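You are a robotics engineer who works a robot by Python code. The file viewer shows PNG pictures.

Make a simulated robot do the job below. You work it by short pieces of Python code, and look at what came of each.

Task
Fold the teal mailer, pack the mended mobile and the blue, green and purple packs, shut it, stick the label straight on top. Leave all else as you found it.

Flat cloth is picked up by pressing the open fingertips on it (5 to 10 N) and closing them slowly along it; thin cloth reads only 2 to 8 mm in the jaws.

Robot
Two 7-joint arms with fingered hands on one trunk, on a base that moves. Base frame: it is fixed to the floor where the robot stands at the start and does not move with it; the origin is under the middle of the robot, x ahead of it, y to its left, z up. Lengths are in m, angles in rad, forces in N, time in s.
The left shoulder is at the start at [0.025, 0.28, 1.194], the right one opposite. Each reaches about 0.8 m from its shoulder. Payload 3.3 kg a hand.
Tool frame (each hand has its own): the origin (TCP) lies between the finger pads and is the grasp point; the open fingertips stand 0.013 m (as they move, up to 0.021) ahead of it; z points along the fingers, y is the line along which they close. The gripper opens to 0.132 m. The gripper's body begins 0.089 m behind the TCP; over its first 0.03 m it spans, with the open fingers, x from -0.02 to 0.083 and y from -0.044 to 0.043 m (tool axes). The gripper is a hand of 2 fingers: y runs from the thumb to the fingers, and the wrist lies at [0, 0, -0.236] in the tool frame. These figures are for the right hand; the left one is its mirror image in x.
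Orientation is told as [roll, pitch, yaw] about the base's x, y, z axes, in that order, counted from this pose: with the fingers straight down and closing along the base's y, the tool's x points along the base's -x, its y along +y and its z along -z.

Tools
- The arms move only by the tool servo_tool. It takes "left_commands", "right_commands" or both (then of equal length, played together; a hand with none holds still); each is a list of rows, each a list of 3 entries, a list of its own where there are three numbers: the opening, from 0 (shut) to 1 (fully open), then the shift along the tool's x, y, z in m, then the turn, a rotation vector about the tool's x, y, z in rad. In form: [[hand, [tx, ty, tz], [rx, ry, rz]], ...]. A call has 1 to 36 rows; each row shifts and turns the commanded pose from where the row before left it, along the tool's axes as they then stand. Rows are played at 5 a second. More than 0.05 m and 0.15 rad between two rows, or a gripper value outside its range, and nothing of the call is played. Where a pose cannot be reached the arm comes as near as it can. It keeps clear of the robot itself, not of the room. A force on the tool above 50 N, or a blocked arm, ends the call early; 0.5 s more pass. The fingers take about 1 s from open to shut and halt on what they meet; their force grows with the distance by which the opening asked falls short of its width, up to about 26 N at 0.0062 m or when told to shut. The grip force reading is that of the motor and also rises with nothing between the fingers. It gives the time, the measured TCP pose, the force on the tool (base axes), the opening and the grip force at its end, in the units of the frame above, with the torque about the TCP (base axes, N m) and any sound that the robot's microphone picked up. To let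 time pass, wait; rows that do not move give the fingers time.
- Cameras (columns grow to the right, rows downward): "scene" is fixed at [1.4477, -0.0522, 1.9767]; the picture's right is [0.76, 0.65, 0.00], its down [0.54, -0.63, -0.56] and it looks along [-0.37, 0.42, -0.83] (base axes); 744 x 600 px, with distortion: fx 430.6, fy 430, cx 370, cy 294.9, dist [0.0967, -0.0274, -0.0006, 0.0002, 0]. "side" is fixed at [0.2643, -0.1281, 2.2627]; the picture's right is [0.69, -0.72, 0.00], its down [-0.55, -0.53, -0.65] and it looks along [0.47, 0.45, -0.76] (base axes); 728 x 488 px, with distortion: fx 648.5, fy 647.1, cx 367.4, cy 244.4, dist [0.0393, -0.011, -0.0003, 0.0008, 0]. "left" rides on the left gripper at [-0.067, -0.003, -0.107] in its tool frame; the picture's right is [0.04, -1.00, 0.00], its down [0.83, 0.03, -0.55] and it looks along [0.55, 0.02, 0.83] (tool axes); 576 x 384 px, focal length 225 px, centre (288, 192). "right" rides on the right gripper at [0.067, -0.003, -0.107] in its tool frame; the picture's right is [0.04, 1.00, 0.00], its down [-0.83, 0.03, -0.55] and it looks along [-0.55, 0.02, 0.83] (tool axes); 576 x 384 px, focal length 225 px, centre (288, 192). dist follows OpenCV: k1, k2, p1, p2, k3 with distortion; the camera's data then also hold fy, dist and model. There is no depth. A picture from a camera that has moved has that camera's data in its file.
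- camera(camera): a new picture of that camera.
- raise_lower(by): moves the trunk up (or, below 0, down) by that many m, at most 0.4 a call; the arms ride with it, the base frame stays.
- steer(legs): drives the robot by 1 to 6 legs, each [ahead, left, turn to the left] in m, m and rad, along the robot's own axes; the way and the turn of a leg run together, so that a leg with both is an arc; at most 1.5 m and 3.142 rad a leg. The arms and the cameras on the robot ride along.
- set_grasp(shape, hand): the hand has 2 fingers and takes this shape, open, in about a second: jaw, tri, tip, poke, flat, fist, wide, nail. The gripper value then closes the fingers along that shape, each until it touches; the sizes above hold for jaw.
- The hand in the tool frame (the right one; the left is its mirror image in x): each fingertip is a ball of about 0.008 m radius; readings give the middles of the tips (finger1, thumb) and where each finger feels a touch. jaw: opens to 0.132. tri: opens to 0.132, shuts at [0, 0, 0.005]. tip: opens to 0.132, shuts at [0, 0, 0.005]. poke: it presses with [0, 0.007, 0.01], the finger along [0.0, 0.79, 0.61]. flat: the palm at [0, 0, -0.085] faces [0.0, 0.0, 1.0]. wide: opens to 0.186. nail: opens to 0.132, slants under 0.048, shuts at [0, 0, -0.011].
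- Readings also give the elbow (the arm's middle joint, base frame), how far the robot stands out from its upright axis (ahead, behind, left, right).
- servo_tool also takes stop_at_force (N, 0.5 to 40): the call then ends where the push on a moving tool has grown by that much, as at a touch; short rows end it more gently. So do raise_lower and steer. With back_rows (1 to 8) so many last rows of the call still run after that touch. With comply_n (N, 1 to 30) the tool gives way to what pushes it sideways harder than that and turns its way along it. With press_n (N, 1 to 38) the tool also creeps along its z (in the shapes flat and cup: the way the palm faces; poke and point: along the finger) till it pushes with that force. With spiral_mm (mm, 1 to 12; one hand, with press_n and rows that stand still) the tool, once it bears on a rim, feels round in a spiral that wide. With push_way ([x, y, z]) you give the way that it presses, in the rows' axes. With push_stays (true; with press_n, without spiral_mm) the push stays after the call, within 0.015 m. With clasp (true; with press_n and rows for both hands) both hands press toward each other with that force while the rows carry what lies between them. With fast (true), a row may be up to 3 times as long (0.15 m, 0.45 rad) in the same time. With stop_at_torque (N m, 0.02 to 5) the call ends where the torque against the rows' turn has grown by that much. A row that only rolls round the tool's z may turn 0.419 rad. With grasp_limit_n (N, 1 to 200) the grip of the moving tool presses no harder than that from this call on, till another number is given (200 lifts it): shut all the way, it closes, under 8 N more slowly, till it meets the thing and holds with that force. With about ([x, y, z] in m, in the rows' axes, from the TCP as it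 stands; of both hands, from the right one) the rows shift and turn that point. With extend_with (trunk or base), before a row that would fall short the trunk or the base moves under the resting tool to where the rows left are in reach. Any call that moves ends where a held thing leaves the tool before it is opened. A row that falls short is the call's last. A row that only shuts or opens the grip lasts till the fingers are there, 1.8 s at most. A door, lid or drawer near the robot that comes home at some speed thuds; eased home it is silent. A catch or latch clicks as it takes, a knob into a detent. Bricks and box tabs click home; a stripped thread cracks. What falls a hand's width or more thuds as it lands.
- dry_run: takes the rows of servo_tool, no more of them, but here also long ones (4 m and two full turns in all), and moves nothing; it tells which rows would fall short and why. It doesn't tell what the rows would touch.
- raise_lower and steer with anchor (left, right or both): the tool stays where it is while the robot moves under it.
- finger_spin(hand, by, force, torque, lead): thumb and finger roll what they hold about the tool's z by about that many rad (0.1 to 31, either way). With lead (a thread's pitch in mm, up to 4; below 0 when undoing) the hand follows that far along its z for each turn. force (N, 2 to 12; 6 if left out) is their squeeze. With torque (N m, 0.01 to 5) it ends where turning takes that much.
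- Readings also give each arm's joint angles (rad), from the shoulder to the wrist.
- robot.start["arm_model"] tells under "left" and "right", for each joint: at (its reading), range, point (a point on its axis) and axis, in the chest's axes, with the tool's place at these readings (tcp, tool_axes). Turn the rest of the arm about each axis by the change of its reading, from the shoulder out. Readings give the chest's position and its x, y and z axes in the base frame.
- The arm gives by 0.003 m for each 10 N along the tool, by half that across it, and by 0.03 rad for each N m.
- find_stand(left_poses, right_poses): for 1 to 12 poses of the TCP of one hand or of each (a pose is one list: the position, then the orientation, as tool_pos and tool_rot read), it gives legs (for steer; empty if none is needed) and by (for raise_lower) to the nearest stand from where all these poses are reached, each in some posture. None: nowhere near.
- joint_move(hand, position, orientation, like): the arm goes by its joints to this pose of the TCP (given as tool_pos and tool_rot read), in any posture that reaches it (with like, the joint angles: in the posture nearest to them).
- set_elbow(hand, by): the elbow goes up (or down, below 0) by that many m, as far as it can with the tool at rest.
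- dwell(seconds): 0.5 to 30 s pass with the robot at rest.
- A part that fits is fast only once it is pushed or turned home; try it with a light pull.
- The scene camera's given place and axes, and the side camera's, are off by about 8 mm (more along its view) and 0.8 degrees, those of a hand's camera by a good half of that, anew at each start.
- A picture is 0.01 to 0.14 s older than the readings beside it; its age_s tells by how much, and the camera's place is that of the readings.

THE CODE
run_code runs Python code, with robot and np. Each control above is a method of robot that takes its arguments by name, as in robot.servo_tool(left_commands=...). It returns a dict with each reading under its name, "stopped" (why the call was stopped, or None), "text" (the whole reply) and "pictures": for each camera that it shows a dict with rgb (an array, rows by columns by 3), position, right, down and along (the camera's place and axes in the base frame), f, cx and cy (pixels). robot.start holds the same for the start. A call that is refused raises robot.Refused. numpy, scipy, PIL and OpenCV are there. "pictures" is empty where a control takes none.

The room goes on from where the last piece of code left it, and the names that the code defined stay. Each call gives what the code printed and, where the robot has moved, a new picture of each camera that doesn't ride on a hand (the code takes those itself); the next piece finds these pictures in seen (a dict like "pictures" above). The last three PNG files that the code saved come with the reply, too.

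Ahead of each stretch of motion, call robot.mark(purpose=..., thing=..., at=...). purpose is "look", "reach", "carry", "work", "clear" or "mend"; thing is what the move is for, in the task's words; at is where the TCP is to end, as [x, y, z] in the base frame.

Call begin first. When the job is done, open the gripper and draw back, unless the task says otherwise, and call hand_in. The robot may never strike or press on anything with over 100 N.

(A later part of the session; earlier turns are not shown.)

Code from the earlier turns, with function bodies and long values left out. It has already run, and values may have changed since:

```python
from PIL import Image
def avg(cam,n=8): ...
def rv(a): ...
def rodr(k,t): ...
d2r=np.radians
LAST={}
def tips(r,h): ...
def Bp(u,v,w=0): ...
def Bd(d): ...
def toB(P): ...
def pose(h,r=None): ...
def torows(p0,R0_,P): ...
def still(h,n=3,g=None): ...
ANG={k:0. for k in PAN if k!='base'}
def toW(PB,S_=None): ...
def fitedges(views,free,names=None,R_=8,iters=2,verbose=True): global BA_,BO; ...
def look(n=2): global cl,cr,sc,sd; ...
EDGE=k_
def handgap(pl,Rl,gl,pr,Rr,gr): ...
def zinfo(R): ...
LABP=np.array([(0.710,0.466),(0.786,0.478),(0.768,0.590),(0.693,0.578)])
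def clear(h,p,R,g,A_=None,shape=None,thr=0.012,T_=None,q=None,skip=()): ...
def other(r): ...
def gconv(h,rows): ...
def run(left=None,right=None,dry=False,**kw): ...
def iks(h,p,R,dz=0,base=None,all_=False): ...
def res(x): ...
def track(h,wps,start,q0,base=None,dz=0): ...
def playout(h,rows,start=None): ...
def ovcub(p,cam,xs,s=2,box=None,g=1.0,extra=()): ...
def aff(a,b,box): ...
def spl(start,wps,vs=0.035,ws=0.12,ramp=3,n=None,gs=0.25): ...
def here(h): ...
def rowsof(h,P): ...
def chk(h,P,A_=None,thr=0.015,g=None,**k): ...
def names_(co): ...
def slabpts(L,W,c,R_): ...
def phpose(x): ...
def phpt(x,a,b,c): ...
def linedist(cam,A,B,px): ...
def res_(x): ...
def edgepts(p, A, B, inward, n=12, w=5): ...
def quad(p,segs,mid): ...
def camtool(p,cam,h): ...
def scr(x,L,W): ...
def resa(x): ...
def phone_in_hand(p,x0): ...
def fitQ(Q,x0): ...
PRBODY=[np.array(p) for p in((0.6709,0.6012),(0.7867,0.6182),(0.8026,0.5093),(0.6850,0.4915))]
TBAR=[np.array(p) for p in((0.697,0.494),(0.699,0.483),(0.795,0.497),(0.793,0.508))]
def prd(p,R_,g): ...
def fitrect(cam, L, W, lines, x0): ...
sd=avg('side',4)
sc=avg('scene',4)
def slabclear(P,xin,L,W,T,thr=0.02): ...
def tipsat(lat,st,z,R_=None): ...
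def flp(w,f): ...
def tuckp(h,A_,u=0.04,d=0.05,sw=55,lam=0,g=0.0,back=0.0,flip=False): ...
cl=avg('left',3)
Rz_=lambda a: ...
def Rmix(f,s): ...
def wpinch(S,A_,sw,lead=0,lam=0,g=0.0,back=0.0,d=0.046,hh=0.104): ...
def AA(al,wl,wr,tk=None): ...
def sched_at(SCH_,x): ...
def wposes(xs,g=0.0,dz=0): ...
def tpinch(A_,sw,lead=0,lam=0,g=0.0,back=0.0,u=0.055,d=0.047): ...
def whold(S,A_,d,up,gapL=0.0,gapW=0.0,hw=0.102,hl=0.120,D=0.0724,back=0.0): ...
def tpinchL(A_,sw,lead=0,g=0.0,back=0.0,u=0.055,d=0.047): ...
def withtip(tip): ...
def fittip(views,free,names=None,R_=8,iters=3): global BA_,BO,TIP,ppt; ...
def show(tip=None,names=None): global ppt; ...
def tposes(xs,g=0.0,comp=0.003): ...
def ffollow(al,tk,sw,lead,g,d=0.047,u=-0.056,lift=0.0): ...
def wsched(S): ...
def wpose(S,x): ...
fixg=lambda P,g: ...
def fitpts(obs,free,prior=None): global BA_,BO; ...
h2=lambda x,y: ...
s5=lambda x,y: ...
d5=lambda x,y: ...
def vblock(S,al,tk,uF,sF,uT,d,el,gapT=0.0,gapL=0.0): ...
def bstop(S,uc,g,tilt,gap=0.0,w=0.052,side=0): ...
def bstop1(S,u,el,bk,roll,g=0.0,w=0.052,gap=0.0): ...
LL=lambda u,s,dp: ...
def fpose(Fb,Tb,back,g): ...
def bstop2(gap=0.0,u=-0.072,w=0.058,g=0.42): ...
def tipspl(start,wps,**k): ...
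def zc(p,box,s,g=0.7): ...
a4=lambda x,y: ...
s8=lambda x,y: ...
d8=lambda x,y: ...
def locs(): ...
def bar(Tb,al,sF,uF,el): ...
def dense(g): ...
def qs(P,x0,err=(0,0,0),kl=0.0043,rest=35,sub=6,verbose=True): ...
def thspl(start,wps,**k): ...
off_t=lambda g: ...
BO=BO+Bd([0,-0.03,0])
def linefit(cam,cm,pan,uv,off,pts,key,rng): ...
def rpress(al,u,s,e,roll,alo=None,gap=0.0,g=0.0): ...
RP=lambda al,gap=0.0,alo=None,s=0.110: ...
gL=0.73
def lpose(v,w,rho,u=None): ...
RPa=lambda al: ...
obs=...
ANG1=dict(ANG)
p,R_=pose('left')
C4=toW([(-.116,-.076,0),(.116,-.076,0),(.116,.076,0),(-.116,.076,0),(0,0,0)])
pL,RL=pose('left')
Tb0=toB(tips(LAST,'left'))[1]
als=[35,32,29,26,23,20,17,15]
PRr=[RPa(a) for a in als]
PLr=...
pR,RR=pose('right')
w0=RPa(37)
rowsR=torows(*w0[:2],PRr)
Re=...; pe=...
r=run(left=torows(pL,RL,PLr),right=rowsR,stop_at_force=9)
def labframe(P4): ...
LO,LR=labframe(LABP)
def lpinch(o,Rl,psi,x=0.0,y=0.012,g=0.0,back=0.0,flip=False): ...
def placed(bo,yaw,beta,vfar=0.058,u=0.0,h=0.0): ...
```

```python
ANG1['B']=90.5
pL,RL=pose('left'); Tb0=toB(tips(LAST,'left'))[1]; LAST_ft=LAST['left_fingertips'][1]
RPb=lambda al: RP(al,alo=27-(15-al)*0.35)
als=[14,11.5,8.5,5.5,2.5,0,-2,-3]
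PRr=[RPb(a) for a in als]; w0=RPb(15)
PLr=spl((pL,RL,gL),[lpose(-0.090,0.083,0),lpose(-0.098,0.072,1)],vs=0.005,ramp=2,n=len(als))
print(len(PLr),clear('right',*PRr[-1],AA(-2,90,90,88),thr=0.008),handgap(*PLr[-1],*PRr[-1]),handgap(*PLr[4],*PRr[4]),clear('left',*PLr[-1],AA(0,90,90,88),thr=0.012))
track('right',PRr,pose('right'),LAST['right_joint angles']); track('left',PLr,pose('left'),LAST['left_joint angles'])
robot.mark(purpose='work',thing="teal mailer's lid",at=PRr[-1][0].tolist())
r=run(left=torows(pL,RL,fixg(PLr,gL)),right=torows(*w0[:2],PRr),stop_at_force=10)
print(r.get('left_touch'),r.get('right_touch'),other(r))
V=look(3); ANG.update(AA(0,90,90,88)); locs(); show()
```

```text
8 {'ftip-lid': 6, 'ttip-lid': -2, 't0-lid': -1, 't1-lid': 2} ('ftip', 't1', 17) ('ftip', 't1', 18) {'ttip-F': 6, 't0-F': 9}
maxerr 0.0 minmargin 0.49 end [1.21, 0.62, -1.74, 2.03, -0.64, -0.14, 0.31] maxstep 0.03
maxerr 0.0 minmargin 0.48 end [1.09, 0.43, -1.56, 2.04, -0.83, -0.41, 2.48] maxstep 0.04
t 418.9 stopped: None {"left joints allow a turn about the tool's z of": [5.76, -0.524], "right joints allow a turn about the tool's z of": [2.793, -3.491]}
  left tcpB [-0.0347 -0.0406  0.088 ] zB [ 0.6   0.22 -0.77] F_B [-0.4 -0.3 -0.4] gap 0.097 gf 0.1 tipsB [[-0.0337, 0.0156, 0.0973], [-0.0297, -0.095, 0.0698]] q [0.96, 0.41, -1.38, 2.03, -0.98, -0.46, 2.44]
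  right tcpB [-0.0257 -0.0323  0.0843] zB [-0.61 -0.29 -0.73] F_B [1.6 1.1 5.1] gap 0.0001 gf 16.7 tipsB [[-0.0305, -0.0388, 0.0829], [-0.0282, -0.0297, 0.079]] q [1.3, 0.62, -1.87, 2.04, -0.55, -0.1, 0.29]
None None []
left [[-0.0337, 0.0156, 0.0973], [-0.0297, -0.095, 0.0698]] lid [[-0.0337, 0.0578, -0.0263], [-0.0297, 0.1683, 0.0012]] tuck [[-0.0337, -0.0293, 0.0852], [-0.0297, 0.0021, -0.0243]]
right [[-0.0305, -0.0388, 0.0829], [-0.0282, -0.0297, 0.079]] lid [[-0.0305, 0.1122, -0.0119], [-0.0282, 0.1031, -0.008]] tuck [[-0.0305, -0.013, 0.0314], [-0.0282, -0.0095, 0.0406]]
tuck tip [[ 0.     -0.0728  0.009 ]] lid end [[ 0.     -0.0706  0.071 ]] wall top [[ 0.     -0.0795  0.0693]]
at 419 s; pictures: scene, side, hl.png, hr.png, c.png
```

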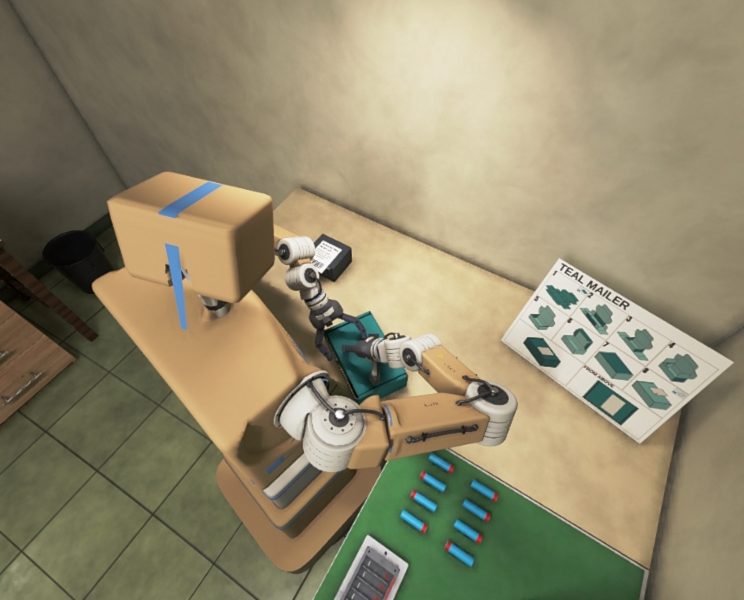

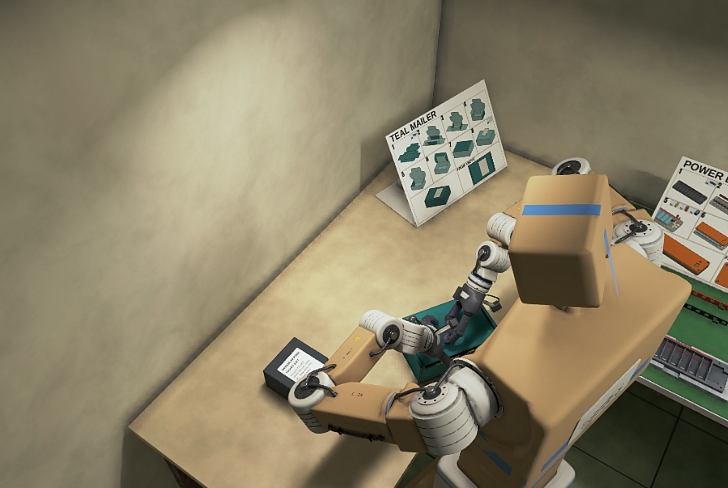

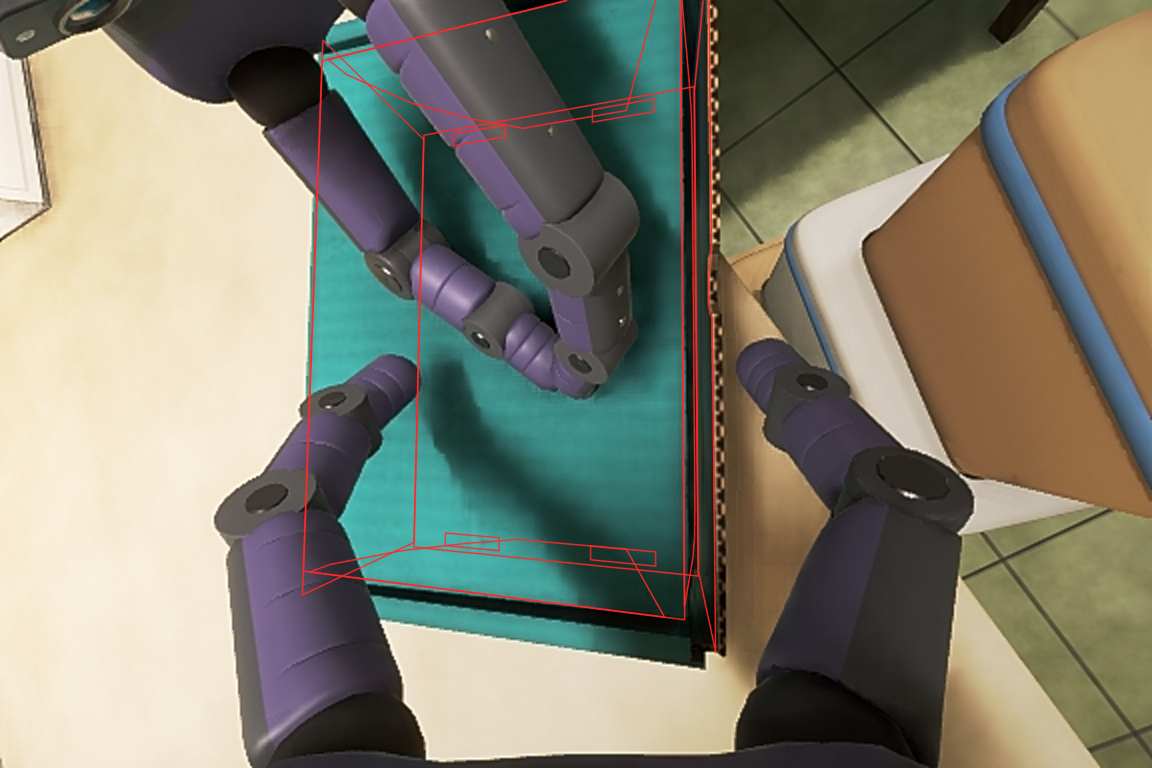

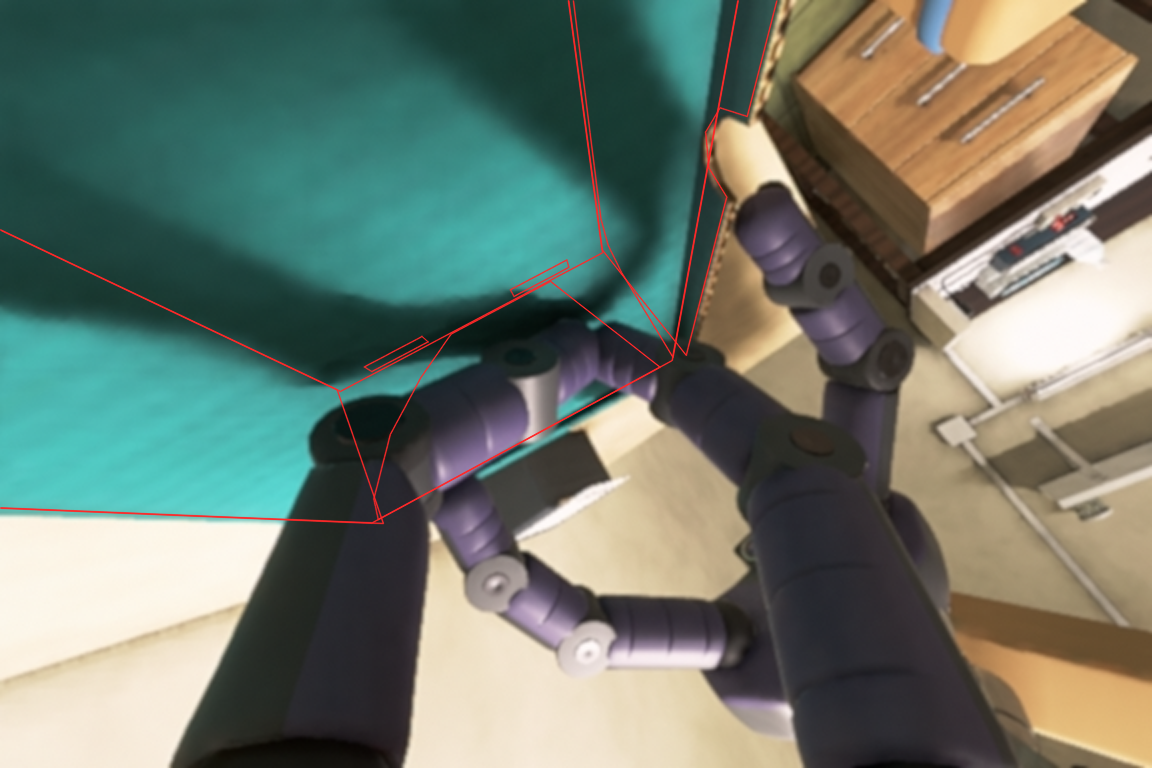

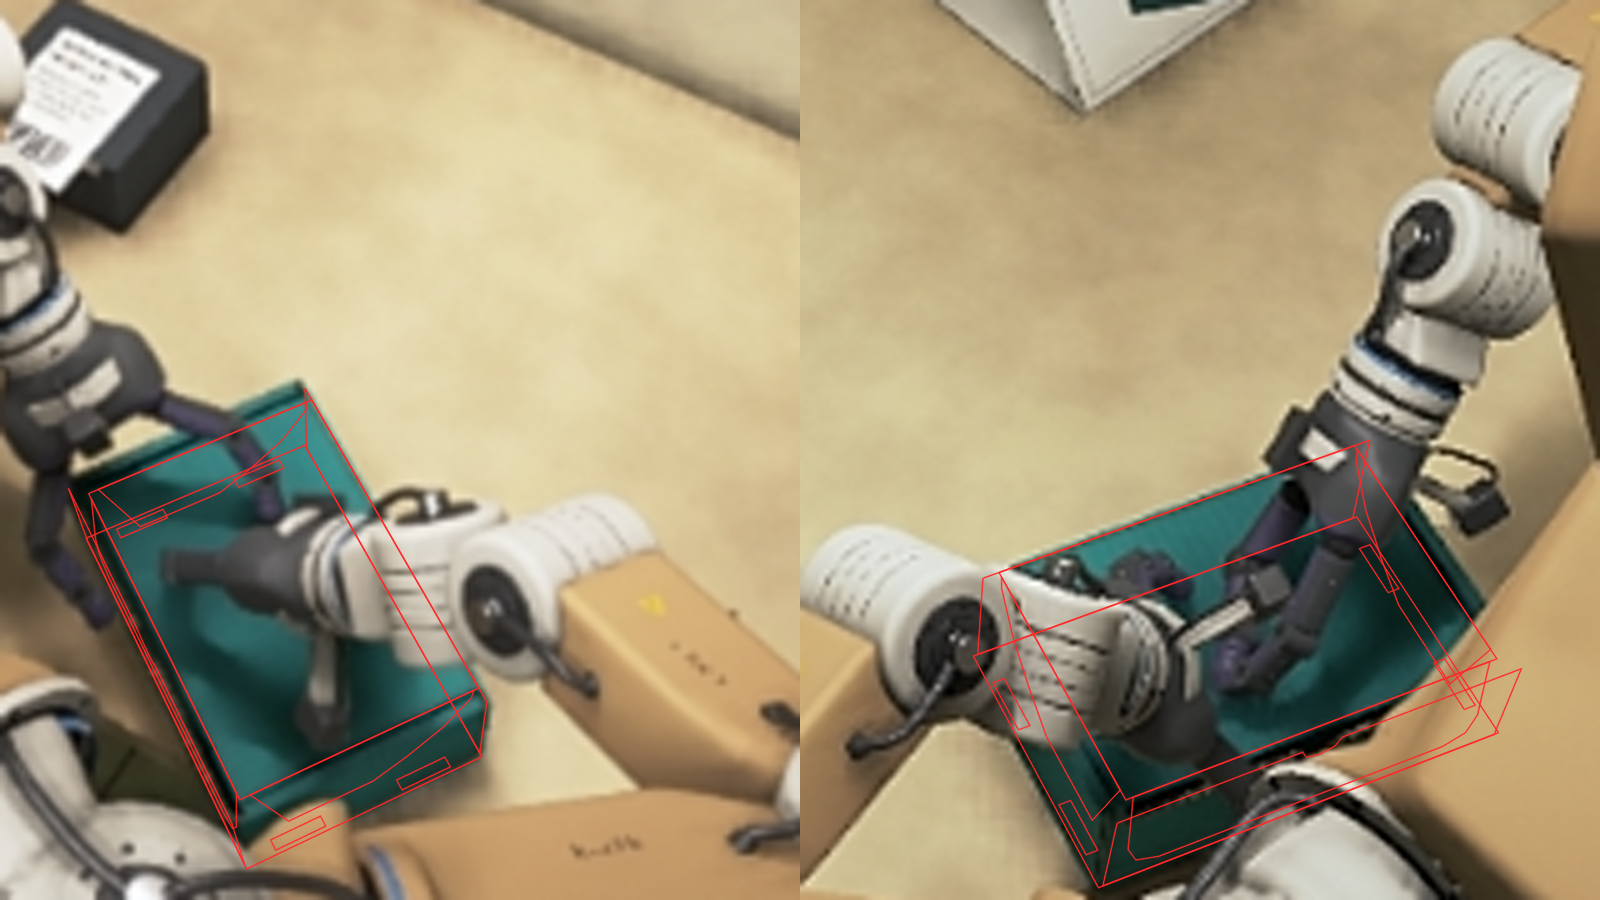

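```python
pL,RL=pose('left'); Tb0=toB(tips(LAST,'left'))[1]; LAST_ft=LAST['left_fingertips'][1]
wl=lpose(-0.092,0.052,7,u=-0.003); print(zinfo(wl[1]),iks('left',wl[0],wl[1]),clear('left',*wl,AA(0,90,90,88),thr=0.015))
pR,RR=pose('right')
waitR=(Bp(0.065,0.125,0.185),RR,0.0); print(iks('right',waitR[0],waitR[1]))
PRr=spl(here('right'),[(pR+Bd([0.012,0.006,0.025]),RR,0),(Bp(0.035,0.045,0.16),RR,0),waitR],vs=0.026,ramp=3)
PLr=[here('left')]*3+spl(here('left'),[wl],vs=0.008,ws=0.04,ramp=2,n=len(PRr)-3)
print(len(PRr),len(PLr),[handgap(*a,*b)[2] for a,b in zip(PLr,PRr)])
track('right',[waitR],pose('right'),LAST['right_joint angles'])
d=robot.dry_run(left_commands=gconv('left',torows(pL,RL,fixg(PLr,gL))),right_commands=(torows(pR,RR,PRr)+still('right',9))[:len(PLr)]); print(d['text'].split('\n')[0])
if 'every row is in reach' in d['text']:
    robot.mark(purpose='clear',thing="teal mailer's lid",at=waitR[0].tolist())
    r=run(left=torows(pL,RL,fixg(PLr,gL)),right=torows(pR,RR,PRr))
    print(r.get('left_touch'),r.get('right_touch'),other(r))
    V=look(3); locs(); show()
```

```text
az 27 tilt 42 ('m0.50', [0.74, 0.36, -1.26, 2.01, -0.94, -0.66, 2.18]) {'ttip-F': 3, 't0-F': 4, 't1-F': 6, 'ftip-lid': 12, 'ttip-tuck': 9, 't0-tuck': 11, 't1-tuck': 14}
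('m0.54', [1.55, 0.85, -1.66, 1.67, -0.93, 0.51, 0.05])
11 11 [15, 18, 26, 34, 46, 62, 79, 98, 117, 129, 135]
maxerr 0.0 minmargin 0.50 end [1.62, 0.85, -1.79, 1.69, -0.84, 0.54, 0.09] maxstep 0.06
every row is in reach
t 421.5 stopped: None {"left joints allow a turn about the tool's z of": [5.76, -0.873], "right joints allow a turn about the tool's z of": [2.967, -3.316]}
  left tcpB [-0.0077 -0.0433  0.0789] zB [ 0.59  0.31 -0.74] F_B [ 0.5 -0.9  0.1] gap 0.097 gf 0.0 tipsB [[-0.0064, 0.0114, 0.095], [-0.0031, -0.095, 0.0542]] q [0.87, 0.36, -1.43, 2.04, -0.85, -0.64, 2.27]
  right tcpB [0.0667 0.1241 0.1857] zB [-0.61 -0.29 -0.73] F_B [-1.2  0.9  0.2] gap 0.0001 gf 16.4 tipsB [[0.0619, 0.1175, 0.1843], [0.0641, 0.1266, 0.1804]] q [1.65, 0.87, -1.82, 1.72, -0.81, 0.55, 0.1]
None None []
left [[-0.0064, 0.0114, 0.095], [-0.0031, -0.095, 0.0542]] lid [[-0.0064, 0.062, -0.024], [-0.0031, 0.1684, 0.0168]] tuck [[-0.0064, -0.0268, 0.0811], [-0.0031, 0.0176, -0.0238]]
right [[0.0619, 0.1175, 0.1843], [0.0641, 0.1266, 0.1804]] lid [[0.0619, -0.0441, -0.1133], [0.0641, -0.0532, -0.1094]] tuck [[0.0619, -0.1198, 0.184], [0.0641, -0.1162, 0.1933]]
tuck tip [[ 0.     -0.0728  0.009 ]] lid end [[ 0.     -0.0706  0.071 ]] wall top [[ 0.     -0.0795  0.0693]]
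at 421 s; pictures: scene, side, hl.png, hr.png, c.png
```

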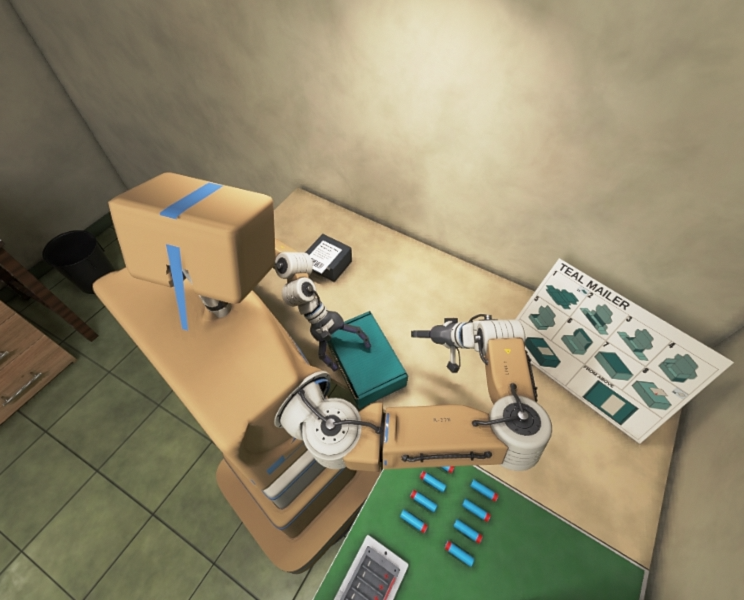

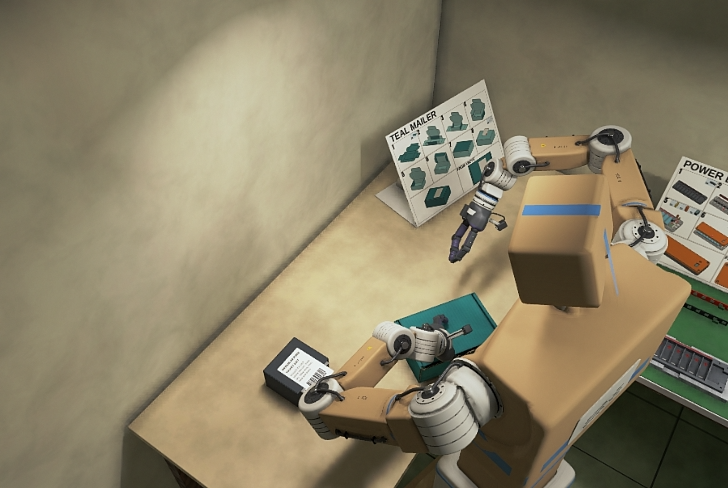

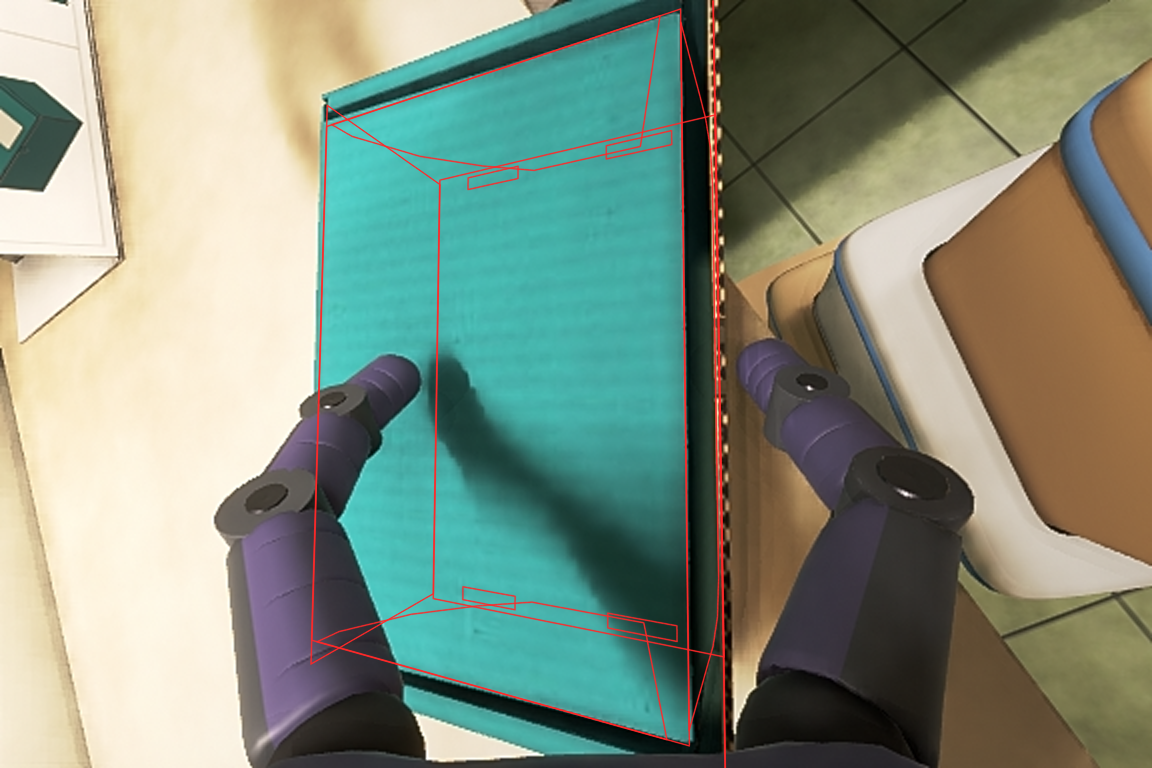

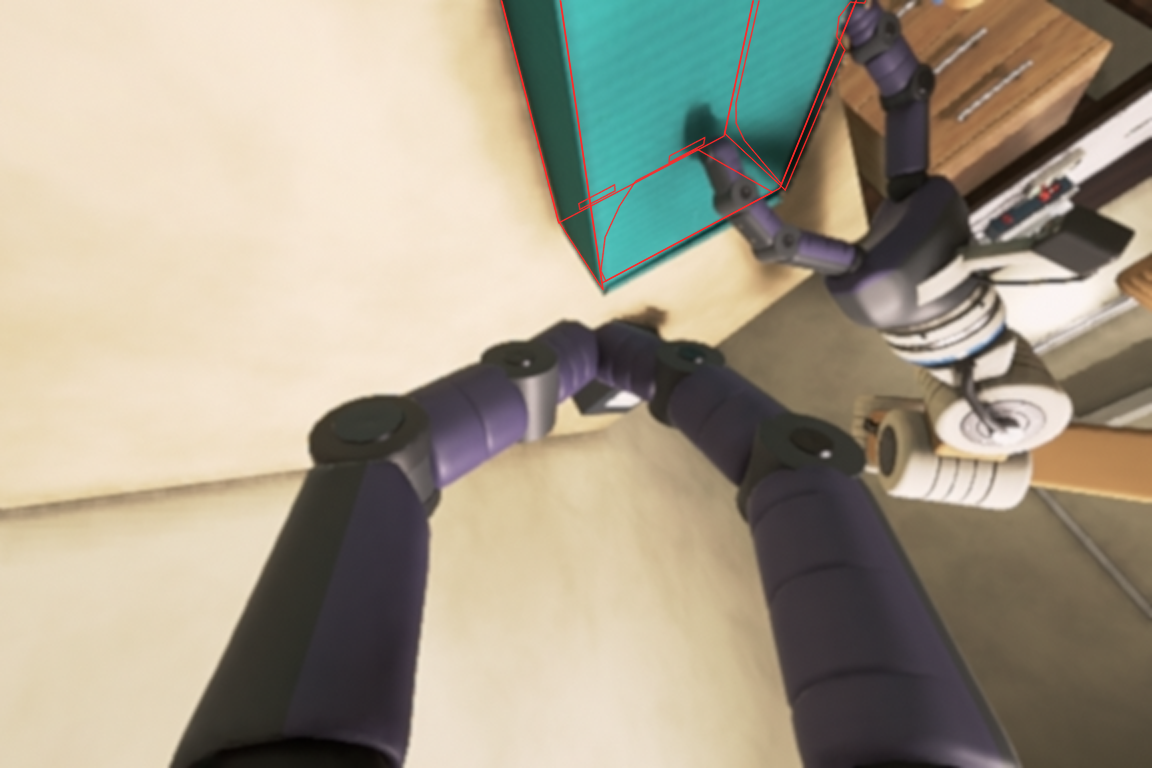

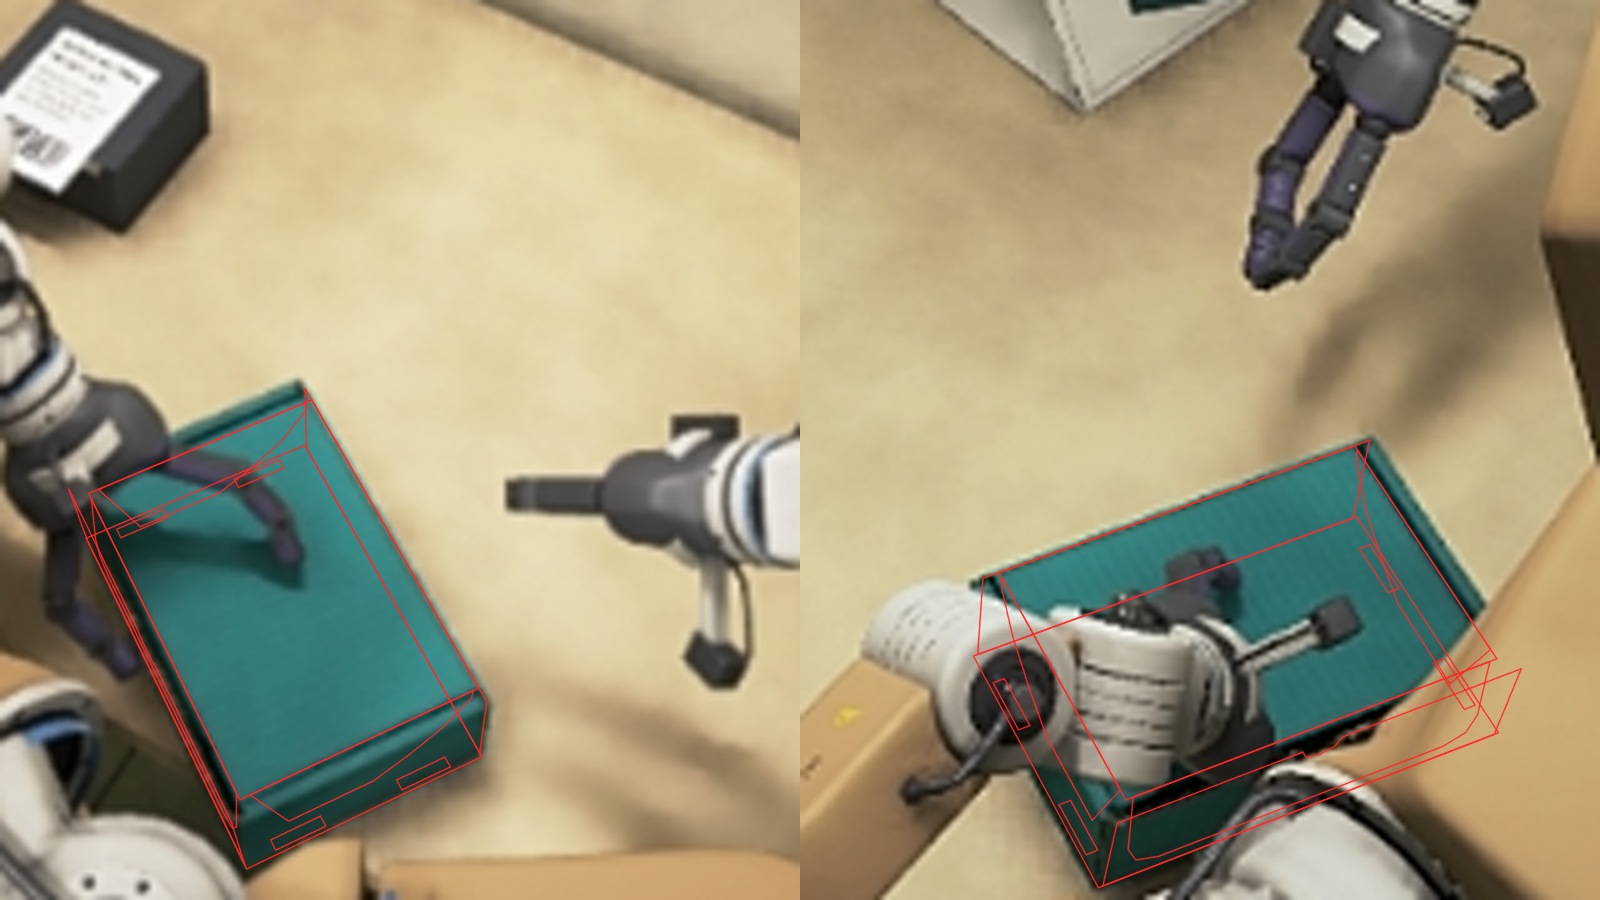

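```python
pL,RL=pose('left'); tgt=(pL+Bd([0,0.078,-0.002]),RL,gL)
PLr=spl(here('left'),[tgt],vs=0.009,ramp=3); print(len(PLr),handgap(*tgt,*here('right')))
track('left',[tgt],pose('left'),LAST['left_joint angles'])
robot.mark(purpose='mend',thing='teal mailer (back from the table edge)',at=tgt[0].tolist())
r=run(left=torows(pL,RL,fixg(PLr,gL)))
print(r.get('left_touch'),other(r))
BO=BO+Bd([0,0.069,0]); V=look(3)
fitedges(V[:3],['x','y','yaw'],names=['lid','F'],iters=3,R_=10); locs(); show()
```

```text
11 ('f1', 'ftip', 98)
maxerr 0.0 minmargin 0.54 end [1.01, 0.27, -1.45, 1.73, -0.79, -0.41, 2.2] maxstep 0.09
t 424.0 stopped: None {'left_touch': [None, [0.0014, -0.0497, 0.0054]], "left joints allow a turn about the tool's z of": [5.76, -1.222]}
  left tcpB [-0.0083  0.0371  0.0765] zB [ 0.6   0.31 -0.74] F_B [-0.3 -1.3  0.5] gap 0.0975 gf 0.1 tipsB [[-0.007, 0.0918, 0.0924], [-0.0026, -0.0135, 0.0536]] q [0.96, 0.26, -1.38, 1.72, -0.84, -0.44, 2.17]
[None, [0.0014, -0.0497, 0.0054]] []
n [0, 0, 1] rms 0.0 [1.1019 0.4229 0.821 ] -24.85 {}
left [[-0.0077, 0.0212, 0.0924], [0.0001, -0.0839, 0.0536]] lid [[-0.0077, 0.0522, -0.0214], [0.0001, 0.1573, 0.0174]] tuck [[-0.0077, -0.0246, 0.091], [0.0001, 0.0179, -0.0126]]
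right [[0.0602, 0.0489, 0.1842], [0.0622, 0.0581, 0.1803]] lid [[0.0602, 0.0245, -0.1132], [0.0622, 0.0153, -0.1093]] tuck [[0.0602, -0.1173, 0.1155], [0.0622, -0.1138, 0.1249]]
tuck tip [[ 0.     -0.0728  0.009 ]] lid end [[ 0.     -0.0706  0.071 ]] wall top [[ 0.     -0.0795  0.0693]]
at 424 s; pictures: scene, side, hl.png, hr.png, c.png
```

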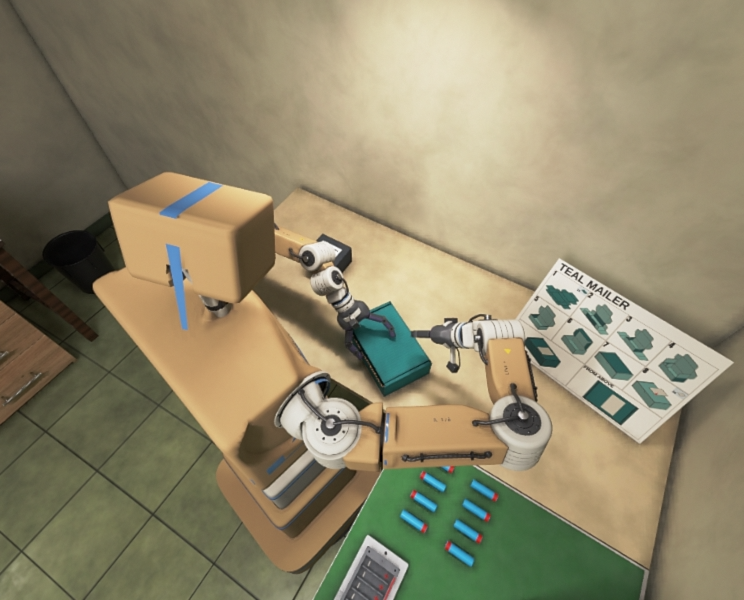

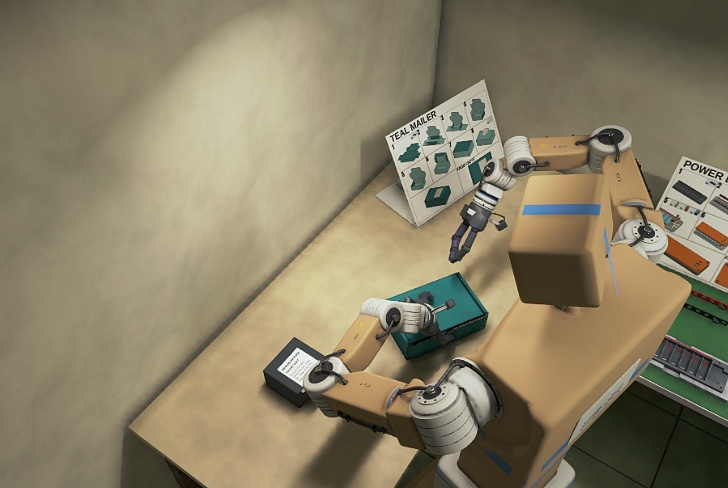

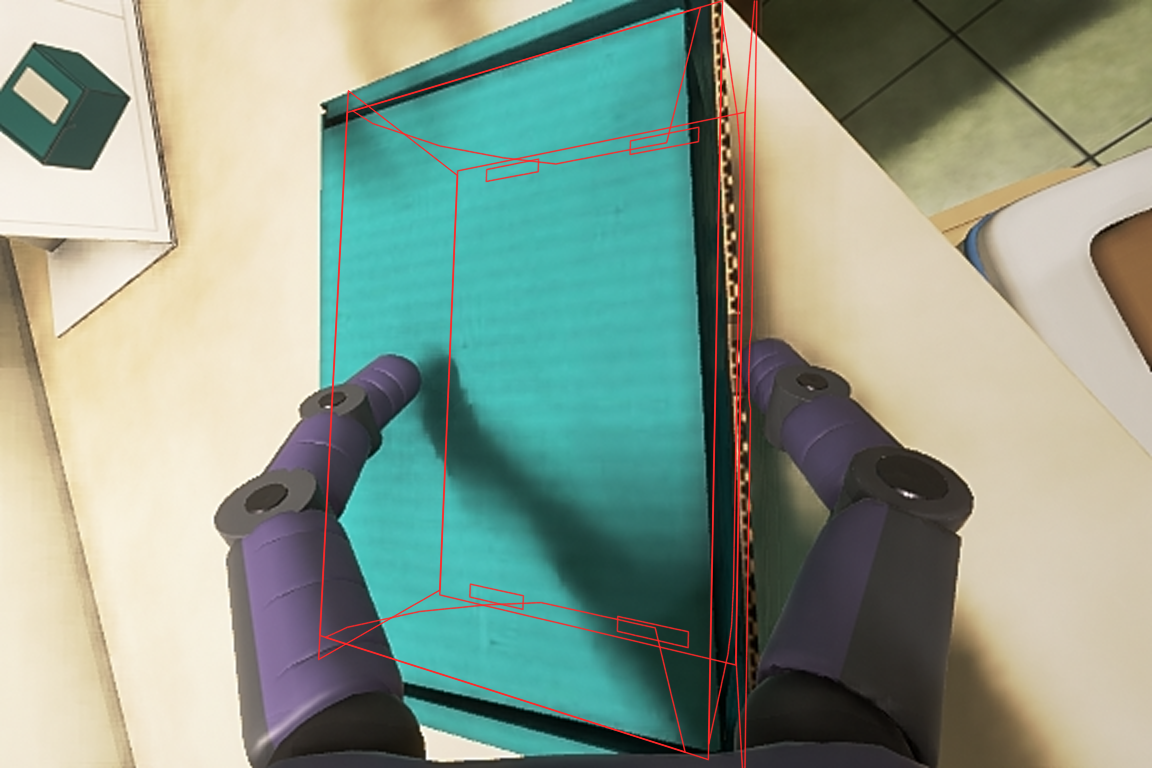

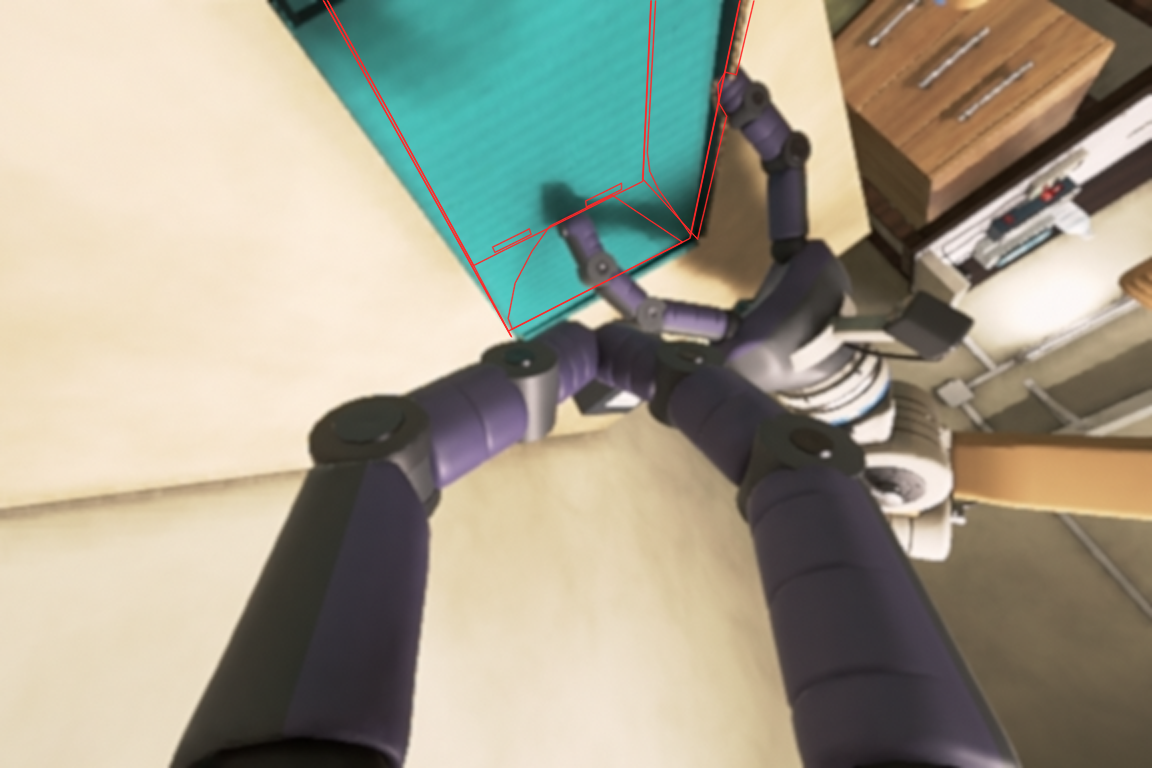

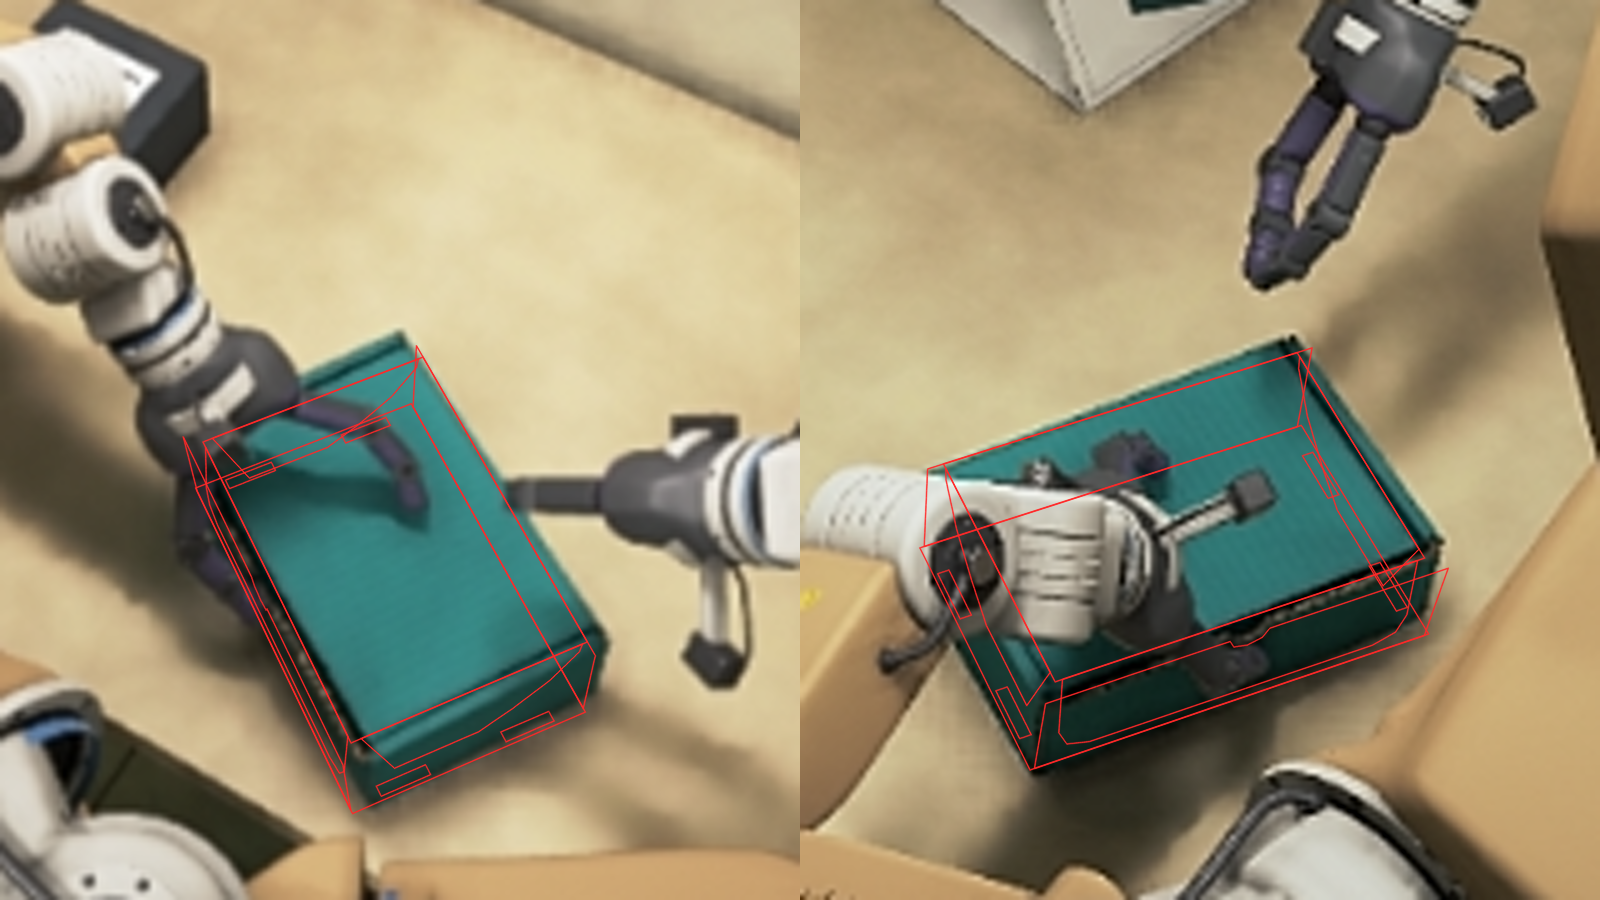

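```python
BA_=d2r(-20.5)
obs=[(cl,'left','lid',(0.103,0.289),-0.0015,h2(682,8),.5),(cl,'left','lid',(0.103,0.145),-0.0015,h2(326,128),.5),(cl,'left','lid',(-0.103,0.289),-0.0015,h2(722,752),.2),
(sd,'side','B',(0.112,0.145),-0.001,d5(1292,337),1),(sd,'side','base',(-0.1162,-0.0745),-0.001,d5(1036,775),1),(sd,'side','F',(0.112,-0.1435),-0.001,d5(1438,548),.5),(sc,'scene','B',(-0.112,0.145),-0.001,s5(404,334),.7),(sc,'scene','B',(0.112,0.145),-0.001,s5(604,630),.7),(sc,'scene','lid',(0.103,0.289),-0.001,s5(368,738),.7)]
fitpts(obs,['x','y','yaw','lid'])
C4=toW([(-.116,-.076,0),(.116,-.076,0),(.116,.076,0),(-.116,.076,0),(0,0,0)]); print('in from the edge',(C4[:,1]-np.polyval(EDGE,C4[:,0])).round(3))
show()
s6=avg('scene',6); d6=avg('side',6)
Image.fromarray(np.hstack([zc(s6,(560,320,720,450),5,1.0),zc(d6,(380,80,510,210),5,1.0)])).save('hr.png')
```

```text
[[0.7, -0.2], [-0.4, 1.1], [-0.3, -0.2], [-0.4, -0.3], [-0.3, 0.3], [0.5, 0.3], [0.5, 0.6], [0.5, 0.9], [0.2, 0.2]]
[1.1015 0.4273 0.821 ] -21.18 {'lid': np.float64(90.5)} alpha -1.0
in from the edge [0.148 0.028 0.161 0.28  0.154]
at 424 s; pictures: hl.png, c.png, hr.png
```

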